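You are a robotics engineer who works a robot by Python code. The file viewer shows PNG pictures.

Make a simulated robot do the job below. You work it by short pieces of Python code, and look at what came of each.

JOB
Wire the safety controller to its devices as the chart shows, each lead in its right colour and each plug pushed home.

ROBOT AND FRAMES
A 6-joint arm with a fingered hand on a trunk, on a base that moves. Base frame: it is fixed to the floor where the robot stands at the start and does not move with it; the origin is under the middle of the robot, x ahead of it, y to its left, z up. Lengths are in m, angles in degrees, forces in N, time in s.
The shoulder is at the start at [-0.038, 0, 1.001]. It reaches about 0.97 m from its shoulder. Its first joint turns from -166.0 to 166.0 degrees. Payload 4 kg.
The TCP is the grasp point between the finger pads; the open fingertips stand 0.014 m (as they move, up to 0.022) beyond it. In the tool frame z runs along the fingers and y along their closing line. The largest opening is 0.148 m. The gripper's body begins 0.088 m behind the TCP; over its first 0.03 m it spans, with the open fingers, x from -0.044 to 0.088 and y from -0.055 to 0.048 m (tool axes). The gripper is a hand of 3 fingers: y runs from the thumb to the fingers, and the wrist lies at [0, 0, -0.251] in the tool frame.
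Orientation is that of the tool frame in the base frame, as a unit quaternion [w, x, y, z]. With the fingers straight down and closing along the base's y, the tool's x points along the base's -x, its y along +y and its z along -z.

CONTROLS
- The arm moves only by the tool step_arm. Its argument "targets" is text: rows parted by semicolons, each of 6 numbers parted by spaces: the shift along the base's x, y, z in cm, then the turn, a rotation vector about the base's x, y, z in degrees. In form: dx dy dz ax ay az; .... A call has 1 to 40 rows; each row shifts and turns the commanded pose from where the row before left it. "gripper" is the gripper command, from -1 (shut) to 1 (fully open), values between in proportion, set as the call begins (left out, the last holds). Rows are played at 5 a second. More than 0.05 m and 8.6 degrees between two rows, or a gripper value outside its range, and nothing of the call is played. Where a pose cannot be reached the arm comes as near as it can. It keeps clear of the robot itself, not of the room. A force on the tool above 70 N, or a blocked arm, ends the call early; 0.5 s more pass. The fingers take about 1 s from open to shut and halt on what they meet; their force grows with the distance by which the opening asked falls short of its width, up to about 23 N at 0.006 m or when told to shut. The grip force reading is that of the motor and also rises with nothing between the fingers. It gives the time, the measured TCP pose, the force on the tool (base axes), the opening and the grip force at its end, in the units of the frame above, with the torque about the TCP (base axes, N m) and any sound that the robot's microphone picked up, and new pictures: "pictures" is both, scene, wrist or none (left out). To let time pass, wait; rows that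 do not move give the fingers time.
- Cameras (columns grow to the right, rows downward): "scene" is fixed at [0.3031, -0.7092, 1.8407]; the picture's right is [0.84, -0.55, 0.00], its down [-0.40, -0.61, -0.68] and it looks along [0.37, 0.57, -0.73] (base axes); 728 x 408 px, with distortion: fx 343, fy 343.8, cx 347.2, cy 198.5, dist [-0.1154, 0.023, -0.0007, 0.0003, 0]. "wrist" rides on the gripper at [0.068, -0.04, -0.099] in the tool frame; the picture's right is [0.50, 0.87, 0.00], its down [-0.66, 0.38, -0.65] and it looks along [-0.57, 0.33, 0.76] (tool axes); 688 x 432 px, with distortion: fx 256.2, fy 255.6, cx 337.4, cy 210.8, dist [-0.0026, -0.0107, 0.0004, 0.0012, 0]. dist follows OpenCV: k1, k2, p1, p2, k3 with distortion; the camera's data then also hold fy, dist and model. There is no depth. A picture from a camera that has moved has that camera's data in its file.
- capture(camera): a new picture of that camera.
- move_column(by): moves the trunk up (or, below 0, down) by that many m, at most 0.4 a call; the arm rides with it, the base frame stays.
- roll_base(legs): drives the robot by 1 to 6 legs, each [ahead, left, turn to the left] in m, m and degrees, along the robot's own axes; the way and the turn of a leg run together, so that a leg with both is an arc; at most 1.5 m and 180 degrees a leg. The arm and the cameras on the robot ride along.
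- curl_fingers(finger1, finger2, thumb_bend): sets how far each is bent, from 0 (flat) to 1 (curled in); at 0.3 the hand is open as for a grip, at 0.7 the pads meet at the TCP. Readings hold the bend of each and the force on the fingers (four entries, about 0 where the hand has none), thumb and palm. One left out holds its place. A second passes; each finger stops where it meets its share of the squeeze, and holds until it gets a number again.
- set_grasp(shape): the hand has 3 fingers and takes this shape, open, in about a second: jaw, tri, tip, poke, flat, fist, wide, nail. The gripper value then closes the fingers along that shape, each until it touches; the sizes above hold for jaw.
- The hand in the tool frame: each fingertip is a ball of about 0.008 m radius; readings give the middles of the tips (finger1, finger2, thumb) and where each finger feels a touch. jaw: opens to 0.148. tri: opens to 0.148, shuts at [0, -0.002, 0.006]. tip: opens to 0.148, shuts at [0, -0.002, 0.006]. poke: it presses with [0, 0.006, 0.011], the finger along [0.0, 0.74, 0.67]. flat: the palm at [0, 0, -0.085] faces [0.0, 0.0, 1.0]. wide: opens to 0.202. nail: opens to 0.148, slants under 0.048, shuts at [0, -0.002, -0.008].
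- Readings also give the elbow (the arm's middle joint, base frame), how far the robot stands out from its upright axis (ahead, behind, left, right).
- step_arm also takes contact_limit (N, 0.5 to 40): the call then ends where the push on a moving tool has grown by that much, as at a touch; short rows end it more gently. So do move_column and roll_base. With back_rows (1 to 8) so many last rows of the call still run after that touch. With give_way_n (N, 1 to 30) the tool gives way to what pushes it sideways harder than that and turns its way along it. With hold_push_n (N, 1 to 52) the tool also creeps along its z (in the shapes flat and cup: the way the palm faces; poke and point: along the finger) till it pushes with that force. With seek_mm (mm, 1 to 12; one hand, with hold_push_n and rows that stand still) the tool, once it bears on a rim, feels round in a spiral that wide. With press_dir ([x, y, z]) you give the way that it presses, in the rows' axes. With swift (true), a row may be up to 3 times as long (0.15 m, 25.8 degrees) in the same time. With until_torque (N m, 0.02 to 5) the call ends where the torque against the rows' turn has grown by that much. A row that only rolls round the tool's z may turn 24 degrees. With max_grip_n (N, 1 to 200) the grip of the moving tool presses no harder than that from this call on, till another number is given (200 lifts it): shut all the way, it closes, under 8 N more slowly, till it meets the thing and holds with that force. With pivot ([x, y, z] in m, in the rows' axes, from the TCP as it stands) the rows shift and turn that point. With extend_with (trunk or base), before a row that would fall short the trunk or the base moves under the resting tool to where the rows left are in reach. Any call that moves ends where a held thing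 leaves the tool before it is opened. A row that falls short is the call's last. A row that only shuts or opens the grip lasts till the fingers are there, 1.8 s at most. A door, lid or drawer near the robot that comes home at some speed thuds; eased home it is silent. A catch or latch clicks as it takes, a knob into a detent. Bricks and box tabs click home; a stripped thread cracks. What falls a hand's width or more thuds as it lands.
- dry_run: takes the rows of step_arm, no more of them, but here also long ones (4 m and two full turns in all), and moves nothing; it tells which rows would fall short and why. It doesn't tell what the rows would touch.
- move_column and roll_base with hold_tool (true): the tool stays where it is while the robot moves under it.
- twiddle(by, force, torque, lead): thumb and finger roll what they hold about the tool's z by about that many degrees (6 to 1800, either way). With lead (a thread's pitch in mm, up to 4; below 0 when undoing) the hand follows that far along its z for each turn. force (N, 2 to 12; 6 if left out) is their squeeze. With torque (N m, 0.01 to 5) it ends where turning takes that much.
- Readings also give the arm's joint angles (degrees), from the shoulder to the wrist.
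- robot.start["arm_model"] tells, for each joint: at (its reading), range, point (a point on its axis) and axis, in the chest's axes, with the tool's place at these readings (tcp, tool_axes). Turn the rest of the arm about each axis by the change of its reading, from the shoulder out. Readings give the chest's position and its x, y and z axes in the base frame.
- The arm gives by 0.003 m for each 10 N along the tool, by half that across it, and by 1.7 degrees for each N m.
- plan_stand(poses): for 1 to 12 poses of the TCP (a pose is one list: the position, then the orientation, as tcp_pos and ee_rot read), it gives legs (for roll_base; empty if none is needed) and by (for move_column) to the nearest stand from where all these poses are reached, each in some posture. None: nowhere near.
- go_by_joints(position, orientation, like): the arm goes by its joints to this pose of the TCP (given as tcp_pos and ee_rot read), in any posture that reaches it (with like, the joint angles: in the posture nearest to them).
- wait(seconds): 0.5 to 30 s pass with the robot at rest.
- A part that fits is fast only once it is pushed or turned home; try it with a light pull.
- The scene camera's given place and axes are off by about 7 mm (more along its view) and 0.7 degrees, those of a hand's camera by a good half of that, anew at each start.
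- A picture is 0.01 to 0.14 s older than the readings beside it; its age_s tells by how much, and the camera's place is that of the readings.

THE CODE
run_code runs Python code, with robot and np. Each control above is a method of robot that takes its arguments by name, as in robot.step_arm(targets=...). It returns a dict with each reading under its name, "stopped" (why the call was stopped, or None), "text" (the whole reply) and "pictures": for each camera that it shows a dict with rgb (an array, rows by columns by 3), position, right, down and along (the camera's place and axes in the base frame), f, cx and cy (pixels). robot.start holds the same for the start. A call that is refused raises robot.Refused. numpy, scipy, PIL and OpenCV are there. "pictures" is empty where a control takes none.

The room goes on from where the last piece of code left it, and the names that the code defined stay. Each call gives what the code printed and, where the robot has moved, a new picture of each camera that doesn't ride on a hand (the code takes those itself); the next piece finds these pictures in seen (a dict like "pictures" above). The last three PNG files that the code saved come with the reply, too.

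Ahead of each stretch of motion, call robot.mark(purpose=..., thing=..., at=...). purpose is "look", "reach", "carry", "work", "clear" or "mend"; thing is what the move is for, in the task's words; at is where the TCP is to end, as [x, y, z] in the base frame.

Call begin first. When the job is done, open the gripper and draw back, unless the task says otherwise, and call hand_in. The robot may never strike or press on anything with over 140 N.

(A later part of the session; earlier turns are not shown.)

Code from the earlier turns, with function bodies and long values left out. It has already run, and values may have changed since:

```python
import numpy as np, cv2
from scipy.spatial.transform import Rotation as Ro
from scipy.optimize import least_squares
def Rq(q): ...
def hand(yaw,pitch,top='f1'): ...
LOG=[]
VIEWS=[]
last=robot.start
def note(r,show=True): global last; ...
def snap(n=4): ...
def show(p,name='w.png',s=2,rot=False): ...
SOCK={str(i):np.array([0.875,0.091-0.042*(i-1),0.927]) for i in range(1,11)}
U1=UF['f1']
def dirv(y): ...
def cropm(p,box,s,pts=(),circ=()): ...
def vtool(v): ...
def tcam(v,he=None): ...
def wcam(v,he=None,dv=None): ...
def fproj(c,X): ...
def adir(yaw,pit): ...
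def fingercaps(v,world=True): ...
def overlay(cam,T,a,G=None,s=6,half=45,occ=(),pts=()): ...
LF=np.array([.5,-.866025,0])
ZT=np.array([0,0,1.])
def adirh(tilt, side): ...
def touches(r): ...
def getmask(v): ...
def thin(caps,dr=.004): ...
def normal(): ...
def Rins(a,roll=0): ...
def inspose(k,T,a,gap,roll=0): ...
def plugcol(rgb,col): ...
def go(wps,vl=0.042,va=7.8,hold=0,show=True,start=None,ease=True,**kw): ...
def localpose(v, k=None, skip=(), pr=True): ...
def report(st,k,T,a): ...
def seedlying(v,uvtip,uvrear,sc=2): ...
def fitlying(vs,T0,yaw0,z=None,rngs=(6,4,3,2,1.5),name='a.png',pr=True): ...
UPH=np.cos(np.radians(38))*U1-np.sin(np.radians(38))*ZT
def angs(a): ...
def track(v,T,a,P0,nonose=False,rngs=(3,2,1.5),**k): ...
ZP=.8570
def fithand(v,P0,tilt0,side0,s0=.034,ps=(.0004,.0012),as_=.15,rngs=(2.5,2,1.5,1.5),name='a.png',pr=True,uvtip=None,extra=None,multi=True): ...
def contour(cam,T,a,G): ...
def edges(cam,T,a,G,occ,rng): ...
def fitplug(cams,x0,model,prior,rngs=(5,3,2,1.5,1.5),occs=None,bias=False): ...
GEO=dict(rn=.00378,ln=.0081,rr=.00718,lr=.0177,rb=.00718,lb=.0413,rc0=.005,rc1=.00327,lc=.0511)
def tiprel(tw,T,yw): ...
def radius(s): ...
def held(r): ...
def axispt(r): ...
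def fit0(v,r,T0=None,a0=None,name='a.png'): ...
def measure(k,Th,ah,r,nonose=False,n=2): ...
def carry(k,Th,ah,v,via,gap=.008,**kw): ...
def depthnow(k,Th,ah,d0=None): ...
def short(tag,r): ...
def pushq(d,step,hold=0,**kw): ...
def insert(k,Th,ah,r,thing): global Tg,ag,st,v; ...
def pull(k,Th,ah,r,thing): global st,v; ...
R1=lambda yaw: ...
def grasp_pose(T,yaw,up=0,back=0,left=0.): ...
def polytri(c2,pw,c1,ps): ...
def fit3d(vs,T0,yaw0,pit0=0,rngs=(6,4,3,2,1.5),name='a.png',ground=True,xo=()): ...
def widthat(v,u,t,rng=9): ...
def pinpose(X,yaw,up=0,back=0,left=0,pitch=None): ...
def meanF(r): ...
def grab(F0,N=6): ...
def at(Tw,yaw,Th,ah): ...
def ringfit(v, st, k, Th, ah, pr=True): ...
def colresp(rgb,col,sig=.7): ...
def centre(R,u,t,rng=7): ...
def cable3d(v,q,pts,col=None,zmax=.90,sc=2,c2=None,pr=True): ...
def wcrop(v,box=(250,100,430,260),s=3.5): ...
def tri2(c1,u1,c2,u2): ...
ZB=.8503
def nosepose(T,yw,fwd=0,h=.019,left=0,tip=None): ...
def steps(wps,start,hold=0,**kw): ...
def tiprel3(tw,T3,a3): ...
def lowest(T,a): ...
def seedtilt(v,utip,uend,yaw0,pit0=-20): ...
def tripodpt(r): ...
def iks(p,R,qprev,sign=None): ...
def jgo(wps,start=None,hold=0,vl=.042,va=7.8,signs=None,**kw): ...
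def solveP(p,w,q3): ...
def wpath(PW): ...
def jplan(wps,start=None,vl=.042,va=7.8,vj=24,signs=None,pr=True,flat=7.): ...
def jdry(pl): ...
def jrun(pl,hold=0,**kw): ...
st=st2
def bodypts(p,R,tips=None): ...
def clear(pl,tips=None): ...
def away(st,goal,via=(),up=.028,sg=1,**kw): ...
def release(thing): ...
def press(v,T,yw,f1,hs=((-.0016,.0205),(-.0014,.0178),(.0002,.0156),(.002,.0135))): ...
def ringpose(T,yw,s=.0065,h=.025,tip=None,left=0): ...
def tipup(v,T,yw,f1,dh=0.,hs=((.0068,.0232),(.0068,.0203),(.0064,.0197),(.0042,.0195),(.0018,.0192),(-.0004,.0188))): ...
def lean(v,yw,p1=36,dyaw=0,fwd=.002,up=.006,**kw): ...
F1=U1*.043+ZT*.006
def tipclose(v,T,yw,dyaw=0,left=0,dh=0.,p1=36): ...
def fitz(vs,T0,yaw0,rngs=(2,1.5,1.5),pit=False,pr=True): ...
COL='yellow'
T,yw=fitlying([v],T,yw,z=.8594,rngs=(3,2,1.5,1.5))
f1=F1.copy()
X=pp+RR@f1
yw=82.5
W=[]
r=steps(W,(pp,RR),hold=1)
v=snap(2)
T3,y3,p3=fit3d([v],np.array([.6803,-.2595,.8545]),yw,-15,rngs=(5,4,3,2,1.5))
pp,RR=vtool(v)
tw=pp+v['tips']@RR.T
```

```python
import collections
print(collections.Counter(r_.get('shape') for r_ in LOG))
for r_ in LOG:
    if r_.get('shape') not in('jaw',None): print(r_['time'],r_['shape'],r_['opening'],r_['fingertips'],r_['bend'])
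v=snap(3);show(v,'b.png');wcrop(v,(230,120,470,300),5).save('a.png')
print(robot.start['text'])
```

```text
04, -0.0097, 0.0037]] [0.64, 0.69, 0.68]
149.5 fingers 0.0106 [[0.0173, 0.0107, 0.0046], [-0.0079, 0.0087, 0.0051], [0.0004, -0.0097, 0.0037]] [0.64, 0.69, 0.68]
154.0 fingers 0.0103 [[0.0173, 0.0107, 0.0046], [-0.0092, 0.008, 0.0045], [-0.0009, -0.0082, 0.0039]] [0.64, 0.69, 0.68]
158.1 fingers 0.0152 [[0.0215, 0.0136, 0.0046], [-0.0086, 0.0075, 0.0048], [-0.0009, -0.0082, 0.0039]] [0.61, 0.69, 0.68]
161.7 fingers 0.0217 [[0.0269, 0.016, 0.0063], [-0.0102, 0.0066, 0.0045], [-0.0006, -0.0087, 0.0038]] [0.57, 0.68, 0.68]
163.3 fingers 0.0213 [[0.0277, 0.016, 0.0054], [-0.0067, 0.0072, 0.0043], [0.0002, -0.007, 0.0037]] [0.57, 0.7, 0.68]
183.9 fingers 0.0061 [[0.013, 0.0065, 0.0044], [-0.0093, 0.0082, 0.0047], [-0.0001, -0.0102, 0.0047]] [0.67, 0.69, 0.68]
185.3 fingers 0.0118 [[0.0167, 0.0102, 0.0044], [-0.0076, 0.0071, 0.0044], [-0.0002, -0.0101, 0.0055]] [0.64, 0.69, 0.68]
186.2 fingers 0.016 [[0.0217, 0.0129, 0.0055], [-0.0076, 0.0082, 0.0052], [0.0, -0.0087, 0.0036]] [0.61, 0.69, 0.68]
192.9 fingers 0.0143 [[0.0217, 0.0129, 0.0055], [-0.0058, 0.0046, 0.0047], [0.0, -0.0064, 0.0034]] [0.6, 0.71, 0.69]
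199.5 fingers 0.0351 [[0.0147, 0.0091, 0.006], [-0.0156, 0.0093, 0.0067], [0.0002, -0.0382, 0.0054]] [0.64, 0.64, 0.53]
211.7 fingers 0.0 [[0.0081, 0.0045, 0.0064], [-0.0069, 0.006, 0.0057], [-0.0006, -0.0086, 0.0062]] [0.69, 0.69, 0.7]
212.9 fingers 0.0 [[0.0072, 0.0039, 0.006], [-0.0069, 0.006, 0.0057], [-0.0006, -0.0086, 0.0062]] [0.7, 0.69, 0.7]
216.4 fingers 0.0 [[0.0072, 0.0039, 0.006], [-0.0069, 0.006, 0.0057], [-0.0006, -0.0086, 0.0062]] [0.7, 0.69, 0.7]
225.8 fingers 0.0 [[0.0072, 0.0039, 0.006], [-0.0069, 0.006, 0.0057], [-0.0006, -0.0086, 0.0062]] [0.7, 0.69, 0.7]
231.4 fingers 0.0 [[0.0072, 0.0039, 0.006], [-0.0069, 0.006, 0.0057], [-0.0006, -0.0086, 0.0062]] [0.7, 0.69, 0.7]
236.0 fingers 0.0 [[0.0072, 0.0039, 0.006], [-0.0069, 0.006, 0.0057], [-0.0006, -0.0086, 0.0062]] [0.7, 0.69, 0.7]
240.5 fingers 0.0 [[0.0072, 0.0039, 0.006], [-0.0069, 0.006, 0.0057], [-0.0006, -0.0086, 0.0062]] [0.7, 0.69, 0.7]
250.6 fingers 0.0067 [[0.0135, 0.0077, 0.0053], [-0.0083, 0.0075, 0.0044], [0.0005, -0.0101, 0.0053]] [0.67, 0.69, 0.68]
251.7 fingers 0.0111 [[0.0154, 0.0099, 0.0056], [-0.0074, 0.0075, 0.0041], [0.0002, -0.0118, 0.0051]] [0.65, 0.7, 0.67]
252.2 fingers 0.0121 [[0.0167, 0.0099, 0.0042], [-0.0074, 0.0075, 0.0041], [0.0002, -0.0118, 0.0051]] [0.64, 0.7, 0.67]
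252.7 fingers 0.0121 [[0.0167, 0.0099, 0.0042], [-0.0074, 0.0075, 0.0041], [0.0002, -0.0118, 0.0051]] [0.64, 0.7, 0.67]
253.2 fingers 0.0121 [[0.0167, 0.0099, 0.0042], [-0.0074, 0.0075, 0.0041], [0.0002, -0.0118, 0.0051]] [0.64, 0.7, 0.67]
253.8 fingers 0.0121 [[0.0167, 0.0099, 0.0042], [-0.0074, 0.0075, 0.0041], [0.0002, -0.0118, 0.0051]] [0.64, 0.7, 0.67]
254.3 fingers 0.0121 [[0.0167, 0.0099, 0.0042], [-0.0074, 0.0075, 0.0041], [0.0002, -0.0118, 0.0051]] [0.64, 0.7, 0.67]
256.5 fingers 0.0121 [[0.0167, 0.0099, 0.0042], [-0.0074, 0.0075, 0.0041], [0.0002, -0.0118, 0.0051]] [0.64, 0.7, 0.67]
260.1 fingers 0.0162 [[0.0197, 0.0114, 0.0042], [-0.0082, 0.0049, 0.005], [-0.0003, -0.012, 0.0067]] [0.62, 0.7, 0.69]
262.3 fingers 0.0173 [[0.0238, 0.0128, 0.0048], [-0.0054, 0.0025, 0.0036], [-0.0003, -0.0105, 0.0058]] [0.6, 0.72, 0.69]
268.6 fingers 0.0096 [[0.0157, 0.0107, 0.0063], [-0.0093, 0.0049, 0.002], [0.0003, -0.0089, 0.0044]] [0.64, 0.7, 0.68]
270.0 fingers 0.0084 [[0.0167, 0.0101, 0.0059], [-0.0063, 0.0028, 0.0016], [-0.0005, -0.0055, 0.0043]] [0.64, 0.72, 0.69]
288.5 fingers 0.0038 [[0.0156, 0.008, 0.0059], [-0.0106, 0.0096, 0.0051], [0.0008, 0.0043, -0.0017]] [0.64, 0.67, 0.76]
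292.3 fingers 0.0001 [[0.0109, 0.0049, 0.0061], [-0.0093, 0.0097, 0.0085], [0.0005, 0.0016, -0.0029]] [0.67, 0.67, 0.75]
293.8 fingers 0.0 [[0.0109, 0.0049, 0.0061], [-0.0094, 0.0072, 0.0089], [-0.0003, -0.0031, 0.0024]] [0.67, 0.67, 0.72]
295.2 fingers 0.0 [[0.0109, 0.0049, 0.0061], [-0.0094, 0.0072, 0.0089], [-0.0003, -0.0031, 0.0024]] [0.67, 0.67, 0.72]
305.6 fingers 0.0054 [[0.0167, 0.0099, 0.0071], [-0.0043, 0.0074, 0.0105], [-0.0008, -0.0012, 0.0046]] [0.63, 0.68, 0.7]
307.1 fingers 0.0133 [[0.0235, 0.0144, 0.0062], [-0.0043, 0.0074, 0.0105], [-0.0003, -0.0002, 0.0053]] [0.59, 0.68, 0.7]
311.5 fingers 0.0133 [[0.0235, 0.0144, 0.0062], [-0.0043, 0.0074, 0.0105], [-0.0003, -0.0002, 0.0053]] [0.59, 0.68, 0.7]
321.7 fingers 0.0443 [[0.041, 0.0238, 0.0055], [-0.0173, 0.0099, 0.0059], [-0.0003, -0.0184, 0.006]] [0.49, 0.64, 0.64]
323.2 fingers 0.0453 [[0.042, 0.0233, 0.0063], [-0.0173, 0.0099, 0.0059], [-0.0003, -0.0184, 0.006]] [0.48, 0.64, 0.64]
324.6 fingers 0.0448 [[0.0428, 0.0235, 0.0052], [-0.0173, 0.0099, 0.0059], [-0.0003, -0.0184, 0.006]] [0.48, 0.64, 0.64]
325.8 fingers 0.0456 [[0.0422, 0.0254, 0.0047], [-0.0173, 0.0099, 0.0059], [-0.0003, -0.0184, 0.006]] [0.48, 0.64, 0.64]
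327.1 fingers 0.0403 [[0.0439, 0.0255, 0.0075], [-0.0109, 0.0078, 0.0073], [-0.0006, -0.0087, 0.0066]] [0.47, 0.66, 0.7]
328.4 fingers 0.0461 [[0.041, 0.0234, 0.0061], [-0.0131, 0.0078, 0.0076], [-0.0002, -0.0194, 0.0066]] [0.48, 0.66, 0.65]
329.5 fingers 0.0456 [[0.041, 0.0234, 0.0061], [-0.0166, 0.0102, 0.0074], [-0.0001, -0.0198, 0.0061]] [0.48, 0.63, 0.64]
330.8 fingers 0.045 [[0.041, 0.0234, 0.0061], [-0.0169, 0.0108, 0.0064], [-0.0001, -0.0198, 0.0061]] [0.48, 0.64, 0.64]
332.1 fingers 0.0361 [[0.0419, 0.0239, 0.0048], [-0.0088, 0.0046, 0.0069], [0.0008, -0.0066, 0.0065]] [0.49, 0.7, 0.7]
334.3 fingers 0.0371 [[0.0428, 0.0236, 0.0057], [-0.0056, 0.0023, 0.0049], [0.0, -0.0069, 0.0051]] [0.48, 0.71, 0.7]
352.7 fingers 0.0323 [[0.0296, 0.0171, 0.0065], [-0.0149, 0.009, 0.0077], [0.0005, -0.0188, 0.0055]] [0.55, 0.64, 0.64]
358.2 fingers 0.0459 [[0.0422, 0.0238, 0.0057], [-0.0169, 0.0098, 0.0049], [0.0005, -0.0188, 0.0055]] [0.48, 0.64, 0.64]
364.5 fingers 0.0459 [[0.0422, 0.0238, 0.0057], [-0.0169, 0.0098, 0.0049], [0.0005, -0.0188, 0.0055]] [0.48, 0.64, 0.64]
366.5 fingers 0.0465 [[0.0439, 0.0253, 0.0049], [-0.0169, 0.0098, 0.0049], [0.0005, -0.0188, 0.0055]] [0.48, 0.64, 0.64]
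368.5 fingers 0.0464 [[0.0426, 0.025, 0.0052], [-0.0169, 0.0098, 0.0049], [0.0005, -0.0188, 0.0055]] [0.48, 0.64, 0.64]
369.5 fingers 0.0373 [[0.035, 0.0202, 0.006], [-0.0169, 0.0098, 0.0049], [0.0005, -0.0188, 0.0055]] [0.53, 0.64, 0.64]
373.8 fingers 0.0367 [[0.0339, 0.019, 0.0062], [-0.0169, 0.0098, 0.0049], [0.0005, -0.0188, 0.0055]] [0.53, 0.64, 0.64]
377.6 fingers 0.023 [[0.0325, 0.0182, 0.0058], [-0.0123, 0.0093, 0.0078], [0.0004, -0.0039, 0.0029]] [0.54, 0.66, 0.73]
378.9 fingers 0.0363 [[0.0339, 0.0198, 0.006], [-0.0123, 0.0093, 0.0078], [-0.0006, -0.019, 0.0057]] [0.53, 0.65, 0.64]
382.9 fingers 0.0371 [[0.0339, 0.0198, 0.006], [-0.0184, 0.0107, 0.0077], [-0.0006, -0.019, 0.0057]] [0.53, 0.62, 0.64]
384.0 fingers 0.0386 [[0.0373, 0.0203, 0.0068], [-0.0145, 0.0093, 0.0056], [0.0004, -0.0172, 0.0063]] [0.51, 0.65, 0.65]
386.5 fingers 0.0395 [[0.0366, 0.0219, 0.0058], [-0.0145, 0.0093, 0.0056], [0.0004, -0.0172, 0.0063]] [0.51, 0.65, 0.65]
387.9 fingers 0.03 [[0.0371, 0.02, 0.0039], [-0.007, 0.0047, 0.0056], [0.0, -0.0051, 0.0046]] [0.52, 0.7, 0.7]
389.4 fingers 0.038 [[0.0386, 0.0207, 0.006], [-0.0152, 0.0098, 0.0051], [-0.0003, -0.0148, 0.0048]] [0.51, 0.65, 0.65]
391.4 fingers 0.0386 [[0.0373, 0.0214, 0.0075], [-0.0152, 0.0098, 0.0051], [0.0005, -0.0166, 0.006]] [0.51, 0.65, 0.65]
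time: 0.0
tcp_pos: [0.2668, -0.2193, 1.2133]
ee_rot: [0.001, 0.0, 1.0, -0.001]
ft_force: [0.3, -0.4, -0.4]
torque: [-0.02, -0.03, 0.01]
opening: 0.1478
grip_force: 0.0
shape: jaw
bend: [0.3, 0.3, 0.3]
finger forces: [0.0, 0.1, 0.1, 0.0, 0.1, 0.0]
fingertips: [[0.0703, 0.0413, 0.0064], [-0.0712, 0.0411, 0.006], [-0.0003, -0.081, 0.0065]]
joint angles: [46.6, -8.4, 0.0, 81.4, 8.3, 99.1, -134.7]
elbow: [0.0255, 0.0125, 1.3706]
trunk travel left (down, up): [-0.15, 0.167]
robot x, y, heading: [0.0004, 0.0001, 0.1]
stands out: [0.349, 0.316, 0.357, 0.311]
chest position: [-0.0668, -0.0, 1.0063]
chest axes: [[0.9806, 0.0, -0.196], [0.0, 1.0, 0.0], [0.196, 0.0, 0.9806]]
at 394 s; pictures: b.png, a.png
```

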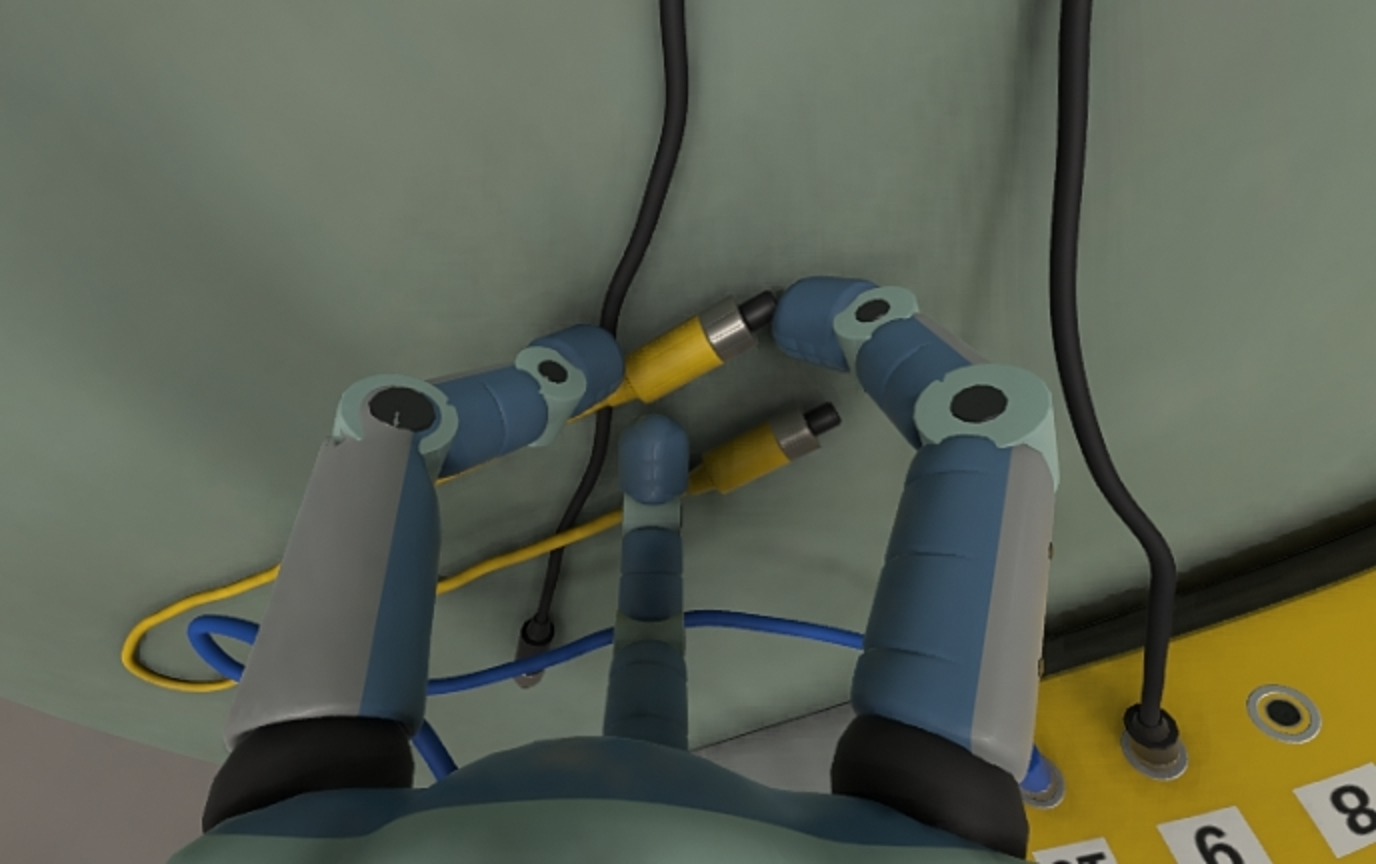

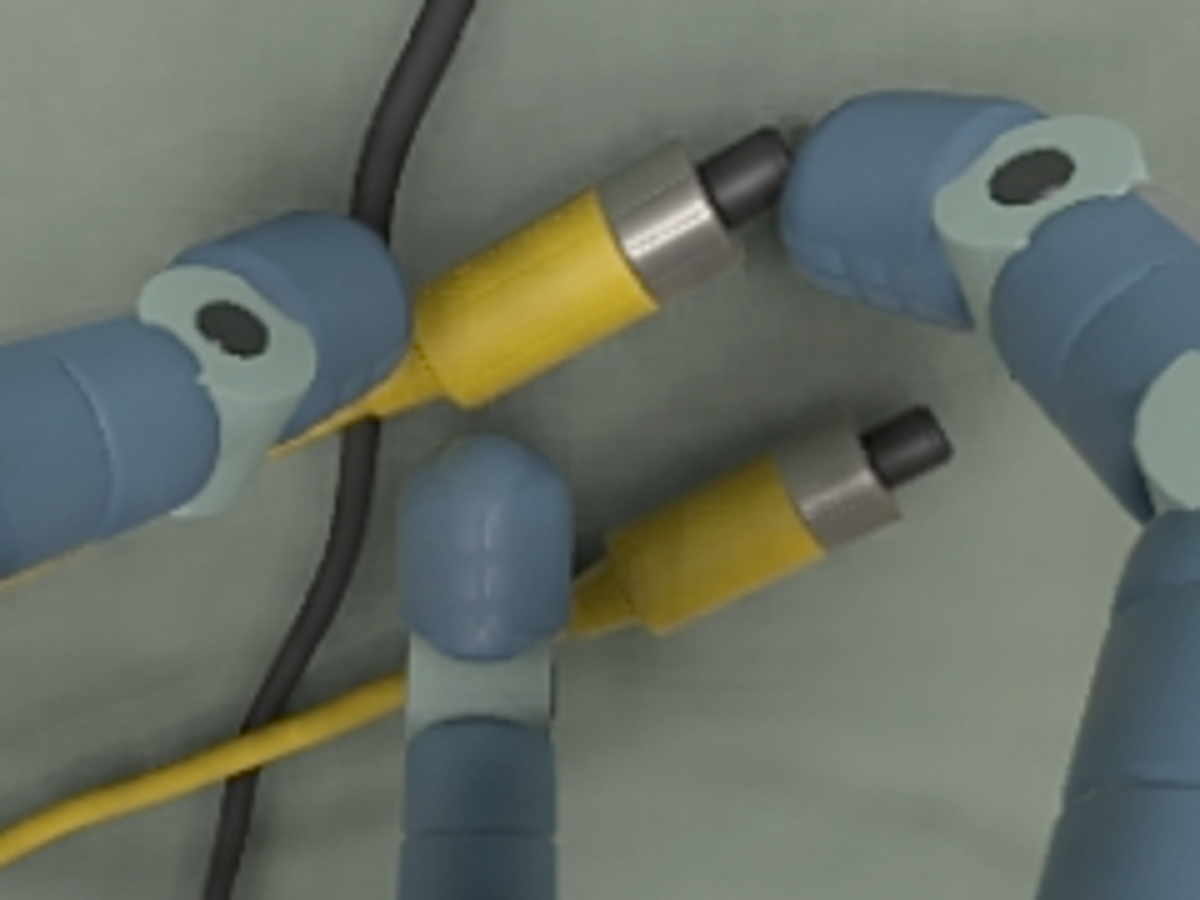

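```python
print(collections.Counter(r_.get('shape') for r_ in LOG))
T,yw=seedlying(v,(776,303),(604,403));T,yw=fitlying([v],T,yw,rngs=(3,2,1.5,1.5))
PV=85.3;F1=U1*.0442+ZT*.006
pp,RR=vtool(v);g=ringpose(T,yw,s=.0085,h=.0265)
robot.mark(purpose='mend',thing='yellow lead plug for port 5',at=list(map(float,g[0])))
r=go([(pp+[0,0,.010],RR),g],vl=.008,va=5,start=(pp,RR),hold=1,show=False)
v=snap(3);T,yw=fitlying([v],T,yw,rngs=(3,2,1.5,1.5));pp,RR=vtool(v);tiprel(pp+v['tips']@RR.T,T,yw);print(v['tips'])
def tipimg(v):
    c=tcam(v);return cropm(v,(280,110,450,260),5,[fproj(c,t)[0] for t in list(v['tips'])+[F1]])
tipimg(v).save('b.png')
```

```text
Counter({'fingers': 99, 'jaw': 84})
plug tip [ 0.677 -0.262] yaw 85.7 56 49
plug tip [ 0.675  -0.2609] yaw 85.1 61 50
f1 s 9.0 left -1.9 up 18.0
f2 s 61.5 left -18.4 up 15.0
th s 61.2 left 12.3 up 14.2
[[ 0.0385  0.0222  0.0063]
 [-0.0152  0.0098  0.0051]
 [ 0.0005 -0.0166  0.006 ]]
at 396 s; pictures: scene, a.png, b.png
```

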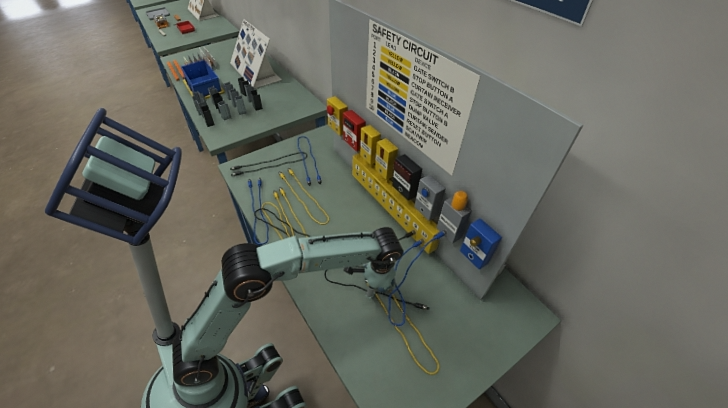

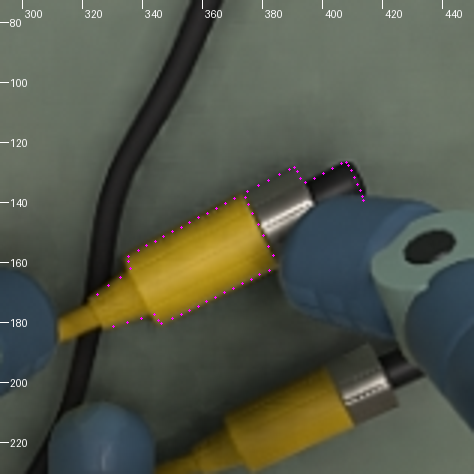

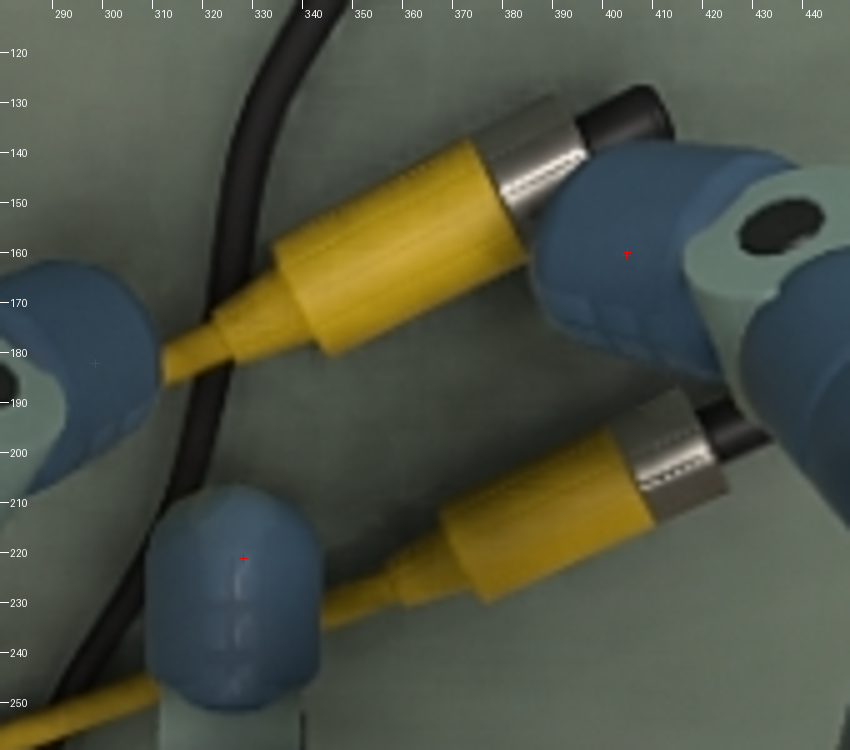

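```python
HS=((.0085,.0228),(.0085,.0202),(.0062,.0195),(.0036,.0186),(.0016,.0172),(.0008,.0165))
robot.mark(purpose='reach',thing='yellow lead plug for port 5',at=list(map(float,ringpose(T,yw,0,.0165)[0])))
ok=tipclose(v,T,yw,dyaw=-13);print(ok)
v=snap(3);show(v,'b.png');print(last['fingertips'])
```

```text
dry: every row is in reach
moved | t 401.5 None err mm 2.7 deg 0.4 q [32.8, 23.3, 0.0, 85.6, 58.8, 85.4, -65.2] F [0.1, -0.2, -0.7] ff [0.1, 0.0, 0.0, 0.0, 0.0, 0.1] []
398.0 [3.4, 0.0, 0.0, 0.0, 0.0, 0.1] [-1.0, 0.9, 2.9] tip heights [18.9 15.2 14.3] [[0.0409, 0.0191, 0.006], [-0.0152, 0.0098, 0.0051], [0.0005, -0.0166, 0.006]]
399.3 [2.7, 0.0, 0.0, 0.0, 0.0, 0.1] [-0.8, -0.2, 2.1] tip heights [18.2 16.6 16. ] [[0.0399, 0.018, 0.0068], [-0.0052, 0.003, 0.0044], [-0.0002, -0.006, 0.0049]]
True
[[0.0385, 0.0208, 0.0061], [-0.0064, 0.0041, 0.0049], [-0.0002, -0.006, 0.0049]]
at 402 s; pictures: scene, b.png
```

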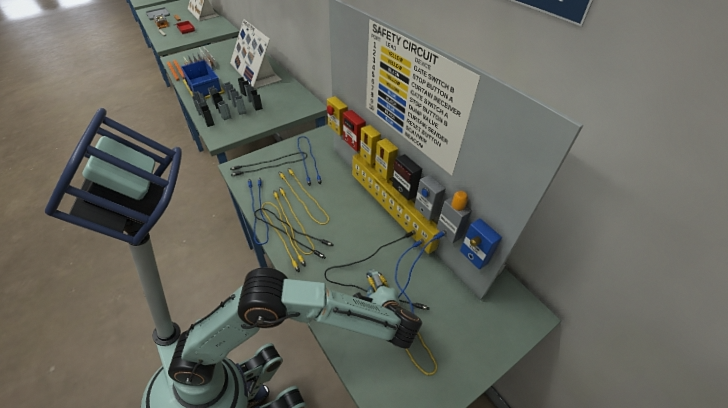

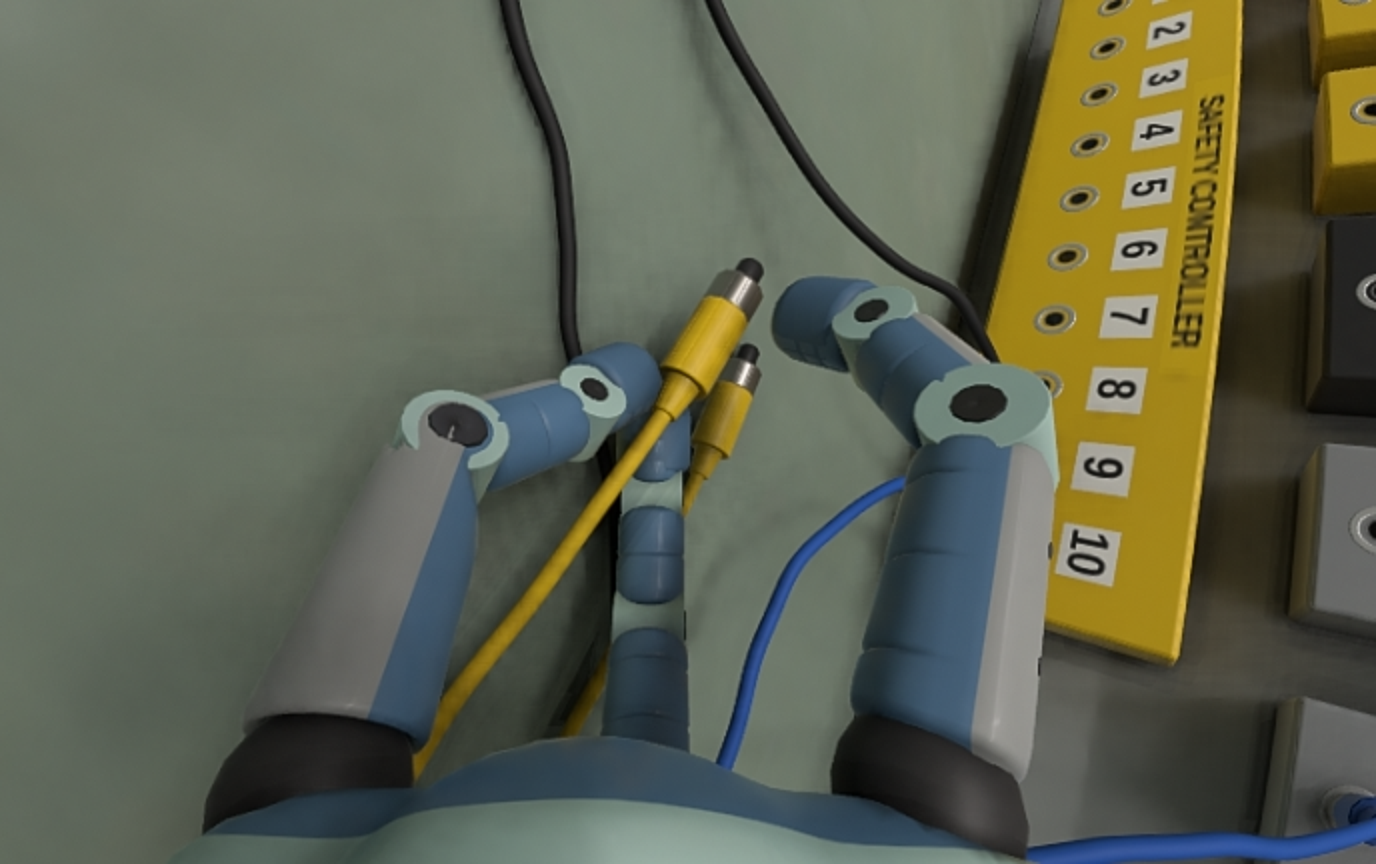

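```python
T0_,y0_,p0_=seedtilt(v,np.array([750,268])/2,np.array([667,412])/2,75,-20);print(T0_,y0_,p0_)
T3,y3,p3=fit3d([v],T0_,y0_,p0_,rngs=(3,2,1.5,1.5));pp,RR=vtool(v);tw=pp+v['tips']@RR.T;a3=adir(*np.radians([y3,p3]));tiprel3(tw,T3,a3);print((tw[:,2]-ZB).round(4))
print('in hand',RR.T@(T3-pp),angs(RR.T@a3))
```

```text
[ 0.68824838 -0.25759537  0.87486019] 102.5203260782642 25.85346543244428
tip [ 0.6773 -0.2687  0.8839] yaw 123.8 pitch 40.5 55 29 cone [ 0.6972 -0.2984  0.8533]
f1 s -6.4 left 6.3 up 25.7
f2 s 36.4 left 23.8 up 13.3
th s 29.2 left 31.0 up 7.3
[0.0573 0.02   0.0202]
in hand [0.03103551 0.01010316 0.03000793] (np.float64(90.43222423147378), np.float64(36.194368316616575))
at 402 s; pictures: a.png
```

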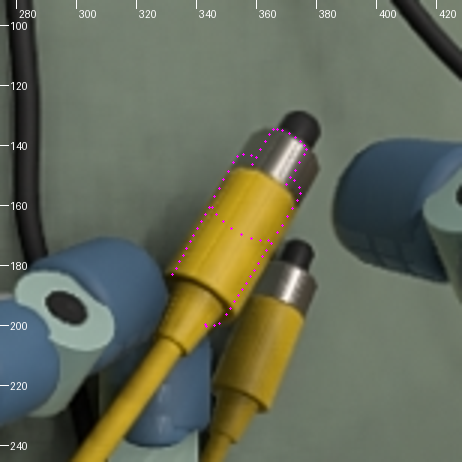

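```python
def fitV(v,uvtip=None,name='a.png',pr=True):
    c=tcam(v);c['mask']=getmask(v);c['pmask']=plugcol(v['rgb'],COL).astype(np.float32);o=thin(fingercaps(v,False),.0075);pp,RR=vtool(v)
    M=v['tips'][1:].mean(0);mod=lambda x:(x[:3],adirh(x[3],x[4]),GEO)
    def rel(x):
        T,a,_=mod(x);u=U1-a*(U1@a);u/=np.linalg.norm(u);d=T-M;return d@a,d@np.cross(u,a),d@u
    def prior(x):
        s,l,h=rel(x);T,a,_=mod(x);seat=np.interp(s,[.036,.042,.048,.056],[.014,.0135,.0095,.007])
        return np.array([l/.002,(h-seat)/.003,(lowest(pp+RR@T,RR@a)-ZB)/.002])
    res=[]
    for s0 in(.040,.046,.052,.058,.065):
        for sd in(-8,4,16):
            f=lambda x:np.r_[prior(x),(rel(x)[0]-s0)/.0005,(x[4]-np.radians(sd))/.02,(fproj(c,x[:3])[0]-uvtip)/1. if uvtip is not None else []]
            x0=least_squares(f,np.r_[M+adirh(.2,np.radians(sd))*s0+U1*.009,.2,np.radians(sd)],x_scale=[.001,.001,.001,.02,.02]).x
            try: x,info=fitplug([c],x0,mod,prior,(5,3.5,2,1.5),[o],bias=True)
            except Exception: continue
            q_,n_,w=edges(c,*mod(x),o,1.5);e=((fproj(c,contour(c,*mod(x))[0])-q_)*n_).sum(1)
            res.append(((np.minimum(w*2,1)*np.exp(-.5*(e/.6)**2)).sum()-.25*(prior(x)**2).sum(),x))
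    res.sort(key=lambda t:-t[0]);sc,x=res[0];T,a,_=mod(x);s,l,h=rel(x);fitV.sc=sc
    if pr: print('in V: s %.1f left %.1f above %.1f tilt %.1f side %.1f low %.1f sc'%(s*1e3,l*1e3,h*1e3,*np.degrees(x[3:]),(lowest(pp+RR@T,RR@a)-ZB)*1e3),[round(t[0]) for t in res[:5]])
    c=dict(c);c['rgb']=(255*(v['rgb']/255.)**.7).astype(np.uint8)
    if name: overlay(c,T,a,s=6,half=52,occ=o).save(name)
    return T,a,s
import time
t0=time.time();Th,ah,s_=fitV(v);print(time.time()-t0)
```

```text
in V: s 61.6 left 0.6 above 5.2 tilt 16.2 side -14.0 low 0.2 sc [42, 34, 32, 18, 17]
5.11862325668335
at 402 s; pictures: a.png
```

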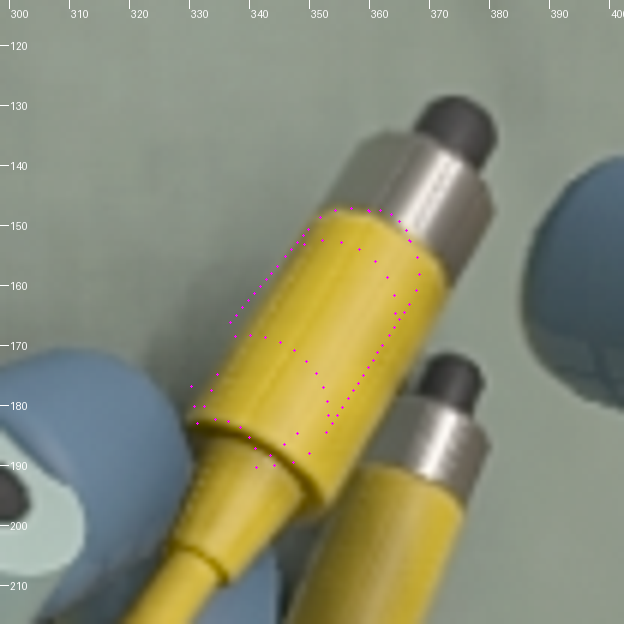

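```python
Th,ah,s_=fitV(v,uvtip=np.array([374.5,133.5]));print(Th,ah)
```

```text
in V: s 51.1 left -2.7 above 6.3 tilt 41.4 side 9.5 low 19.6 sc [51, 51, 40, 27, 21]
[0.03217109 0.01380165 0.03931769] [0.64777278 0.18256751 0.73963452]
at 402 s; pictures: a.png
```

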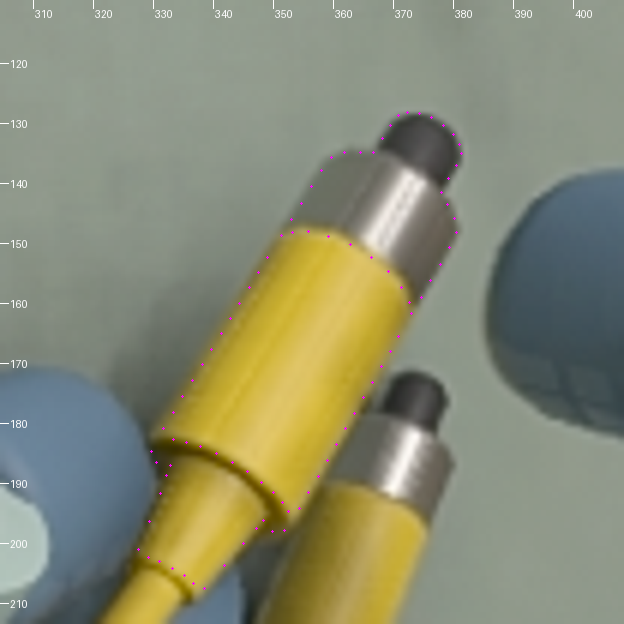

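```python
r=note(robot.step_arm(targets=';'.join(['0 0 0 0 0 0']*12),gripper=-1,max_grip_n=14),False);print(r['time'],r['finger forces'],r['fingertips'],r['ft_force'],r['grip_force'])
v=snap(3);show(v,'b.png');wcrop(v,(280,100,420,240),5).save('a.png')
```

```text
406.8 [4.6, 0.0, 0.1, 0.1, 0.0, 0.0] [[0.0168, 0.0091, 0.0042], [-0.0021, 0.0059, 0.0077], [0.0002, -0.0008, 0.0058]] [-0.2, -0.2, 0.4] 9.7
at 407 s; pictures: scene, b.png, a.png
```

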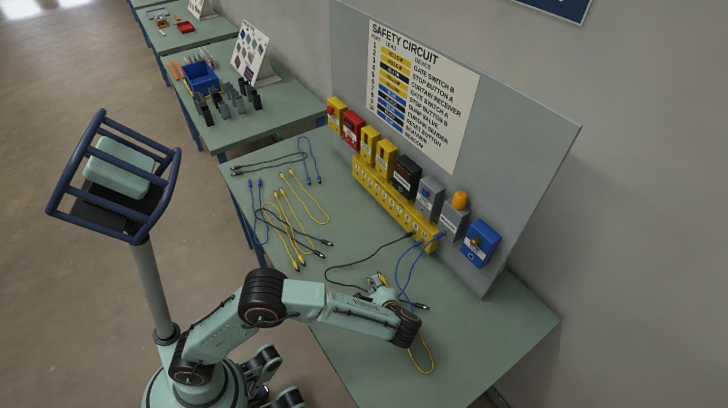

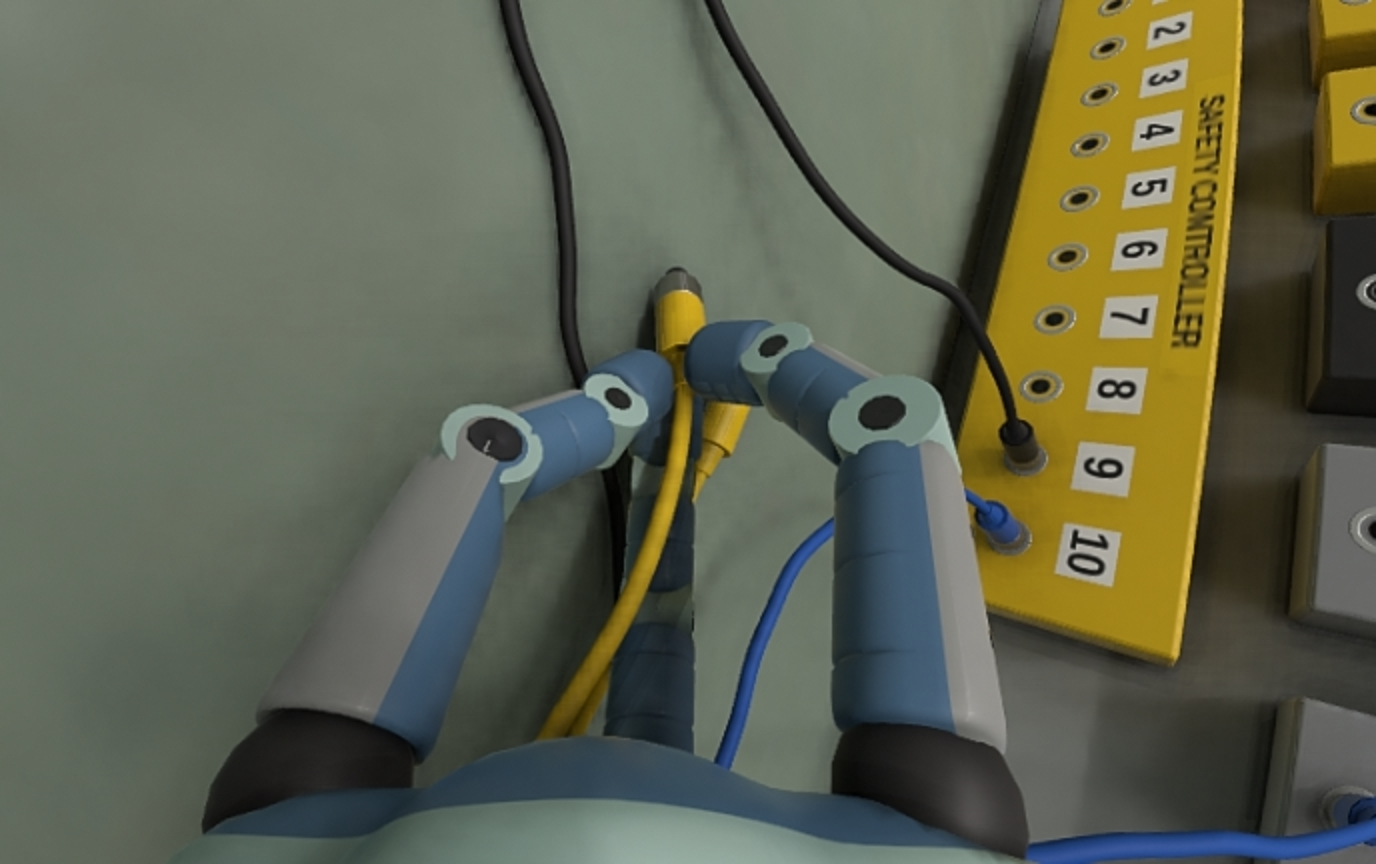

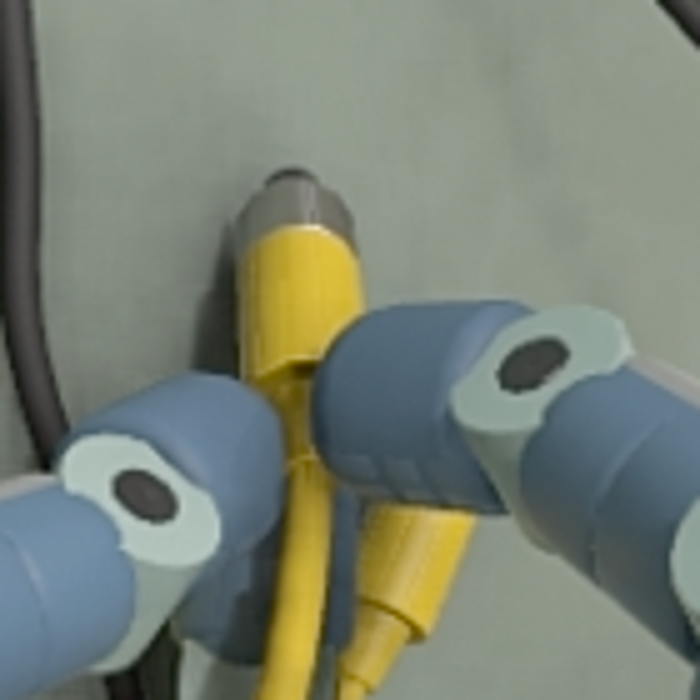

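```python
def fitcage(v,r,uvtip=None,ss=(.040,.046,.052),ts=(4,14),name='a.png'):
    P0=tripodpt(r);res=[]
    for s0 in ss:
        for t0 in ts:
            for sd in ((4,) if uvtip is not None else (-4,6)):
                try: T_,a_,im=fithand(v,P0,t0,sd,s0=s0,ps=(.0012,.0012),as_=.3,rngs=(4,3,2,1.5),name=None,pr=False,uvtip=uvtip,multi=False)
                except Exception: continue
                res.append((fithand.sc,T_,a_,im))
    res.sort(key=lambda t:-t[0]);sc,T_,a_,im=res[0];d=P0-T_;o_=d-a_*(d@a_);fitcage.sc=sc
    print('cage: tip',T_.round(4),'tilt %.1f side %.1f'%angs(a_),'s %.1f'%(-d@a_*1e3),'off l %.1f h %.1f'%(o_@LF*1e3,o_@UPH*1e3),'sc',[(round(t[0]),round((t[1]-P0)@t[2]*1e3)) for t in res[:5]])
    if name: im.save(name)
    return T_,a_
Th,ah=fitcage(v,r,np.array([338.5,138.5]));k='5'
pa,Ra=inspose(k,Th,ah,.035);pp,RR=vtool(v)
wps=[(pp+[0,.015,.03],None),(pp+[0.01,.10,.075],None),(pa+[-.035,-.012,.012],None),(pa,Ra),inspose(k,Th,ah,.012)]
pl=jplan(wps,start=(pp,RR),signs=[0,0,0,-1,-1]);jdry(pl);clear(pl,v['tips'])
for p,R in pl[0]: print(p.round(3),(p+R@Th).round(3))
```

```text
cage: tip [ 0.013  -0.0005  0.052 ] tilt 1.6 side 8.6 s 46.2 off l -1.3 h -0.5 sc [(46, 46), (46, 46), (46, 46), (13, 44), (12, 44)]
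rows 16 q end [-25.  25. 103.  40. -59.  31.] J4 [58, 57, 56, 55, 53, 51, 50, 48, 48, 47, 45, 44, 42, 41, 40, 40] J5 [82, 75, 67, 57, 47, 35, 23, 10, -2, -14, -26, -36, -46, -55, -61, -59] J6 range -63.0 32.0 pitch [38, 42, 46, 48, 48, 46, 42, 38, 34, 29, 23, 18, 12, 6, 1, 1]
dry: every row is in reach
max x [0.709, 0.704, 0.698, 0.694, 0.698, 0.703, 0.714, 0.729, 0.745, 0.76, 0.773, 0.786, 0.799, 0.814, 0.835, 0.852] 
lowest mm [18, 32, 45, 56, 67, 77, 80, 73, 64, 55, 47, 40, 32, 25, 10, 9]
[ 0.671 -0.308  0.883] [ 0.681 -0.261  0.859]
[ 0.671 -0.3    0.897] [ 0.686 -0.256  0.87 ]
[ 0.672 -0.286  0.91 ] [ 0.691 -0.247  0.88 ]
[ 0.674 -0.268  0.921] [ 0.698 -0.232  0.889]
[ 0.677 -0.246  0.933] [ 0.706 -0.215  0.9  ]
[ 0.681 -0.223  0.943] [ 0.715 -0.197  0.911]
[ 0.691 -0.199  0.946] [ 0.729 -0.176  0.916]
[ 0.706 -0.175  0.942] [ 0.748 -0.156  0.916]
[ 0.721 -0.151  0.937] [ 0.768 -0.135  0.915]
[ 0.737 -0.128  0.932] [ 0.786 -0.116  0.914]
[ 0.751 -0.106  0.927] [ 0.803 -0.097  0.914]
[ 0.765 -0.086  0.922] [ 0.818 -0.08   0.915]
[ 0.78  -0.071  0.917] [ 0.833 -0.067  0.916]
[ 0.796 -0.062  0.912] [ 0.85  -0.061  0.916]
[ 0.817 -0.057  0.907] [ 0.87  -0.059  0.916]
[ 0.834 -0.057  0.906] [ 0.887 -0.058  0.916]
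at 407 s; pictures: scene, a.png
```

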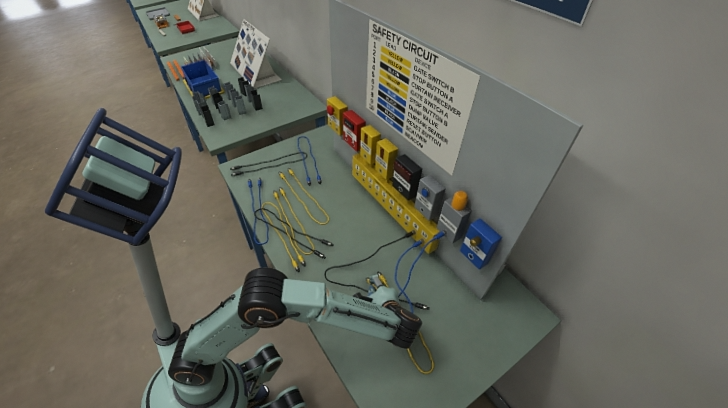

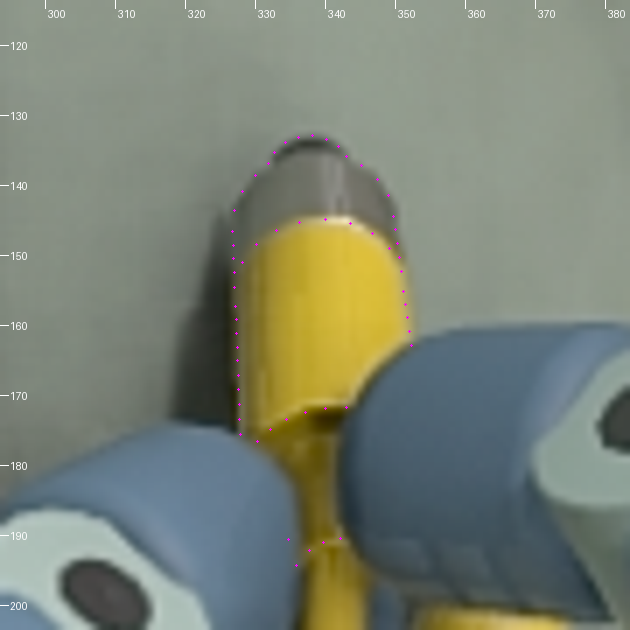

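```python
def inspose(k,T,a,gap,roll=0,pmin=None):
    R=Rins(a,roll);pmin=(9. if k.isdigit() else -90) if pmin is None else pmin
    pit=np.degrees(np.arcsin(-R[2,2]))
    if pit<pmin: R=Ro.from_rotvec(np.cross([0,0,1.],normal())*np.radians(pmin-pit)).as_matrix()@R
    return SOCK[k]-normal()*gap-R@T,R
pa,Ra=inspose(k,Th,ah,.035)
wps=[(pp+[0,.012,.03],None),(pp+[0.01,.10,.075],None),(pa+[-.035,-.012,.012],None),(pa,Ra),inspose(k,Th,ah,.013)]
pl=jplan(wps,start=(pp,RR),signs=[0,0,0,-1,-1]);clear(pl,v['tips'])
def sight(r,name='a.png',**kw):
    global v,Th,ah,st
    v=snap(3);show(v,'b.png')
    Th,ah,im=track(v,Th,ah,tripodpt(r),ps=(.0012,.0012),as_=.3,rngs=(5,3.5,2,1.5),**kw);st=localpose(v,k);report(st,k,Th,ah);st=ringfit(v,st,k,Th,ah);e=report(st,k,Th,ah);im.save(name);return e
if jdry(pl):
    robot.mark(purpose='carry',thing='yellow lead plug to port 5',at=list(map(float,wps[-1][0])))
    r=jrun(pl,hold=1);e=sight(r)
```

```text
rows 15 q end [-25.  21. 102.  48. -50.  23.] J4 [58, 58, 57, 56, 55, 54, 53, 52, 52, 51, 50, 49, 48, 48, 48] J5 [82, 75, 67, 57, 46, 35, 22, 10, -3, -14, -25, -36, -44, -52, -50] J6 range -63.0 23.0 pitch [38, 42, 45, 47, 46, 44, 41, 37, 33, 29, 24, 19, 13, 8, 8]
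max x [0.709, 0.703, 0.698, 0.695, 0.699, 0.706, 0.719, 0.736, 0.753, 0.768, 0.782, 0.797, 0.813, 0.833, 0.851] 
lowest mm [19, 34, 47, 58, 70, 79, 80, 73, 66, 58, 52, 45, 37, 30, 29]
dry: every row is in reach
moved | t 410.5 None err mm 2.3 deg 0.2 q [-25.3, 21.6, 0.0, 101.4, 48.0, -50.1, 22.2] F [0.6, -0.5, 0.0] ff [7.2, 0.0, 0.0, 0.1, 0.0, 0.0] []
tip tool [0.0136 0.0002 0.0526] uv [339.  137.5] tilt 2.7 side 7.2 s 0.0467 pinch-axis l -1.1 h -0.7 sc 46.2 53 bias [0.03]
holes ['4', '5', 'scanner'] shift [-0.9  0.1  1.8] [ 0.   -0.03 -0.01] maxres 1.8
nose rel. hole: in -14.5 left 1.2 up 0.8 mm; axis left -1.4 up -6.4 deg
ring shift mm [0.09 0.15 0.04] pts [48, 39] score 232
nose rel. hole: in -14.5 left 1.1 up 0.6 mm; axis left -1.4 up -6.4 deg
at 411 s; pictures: scene, b.png, a.png
```

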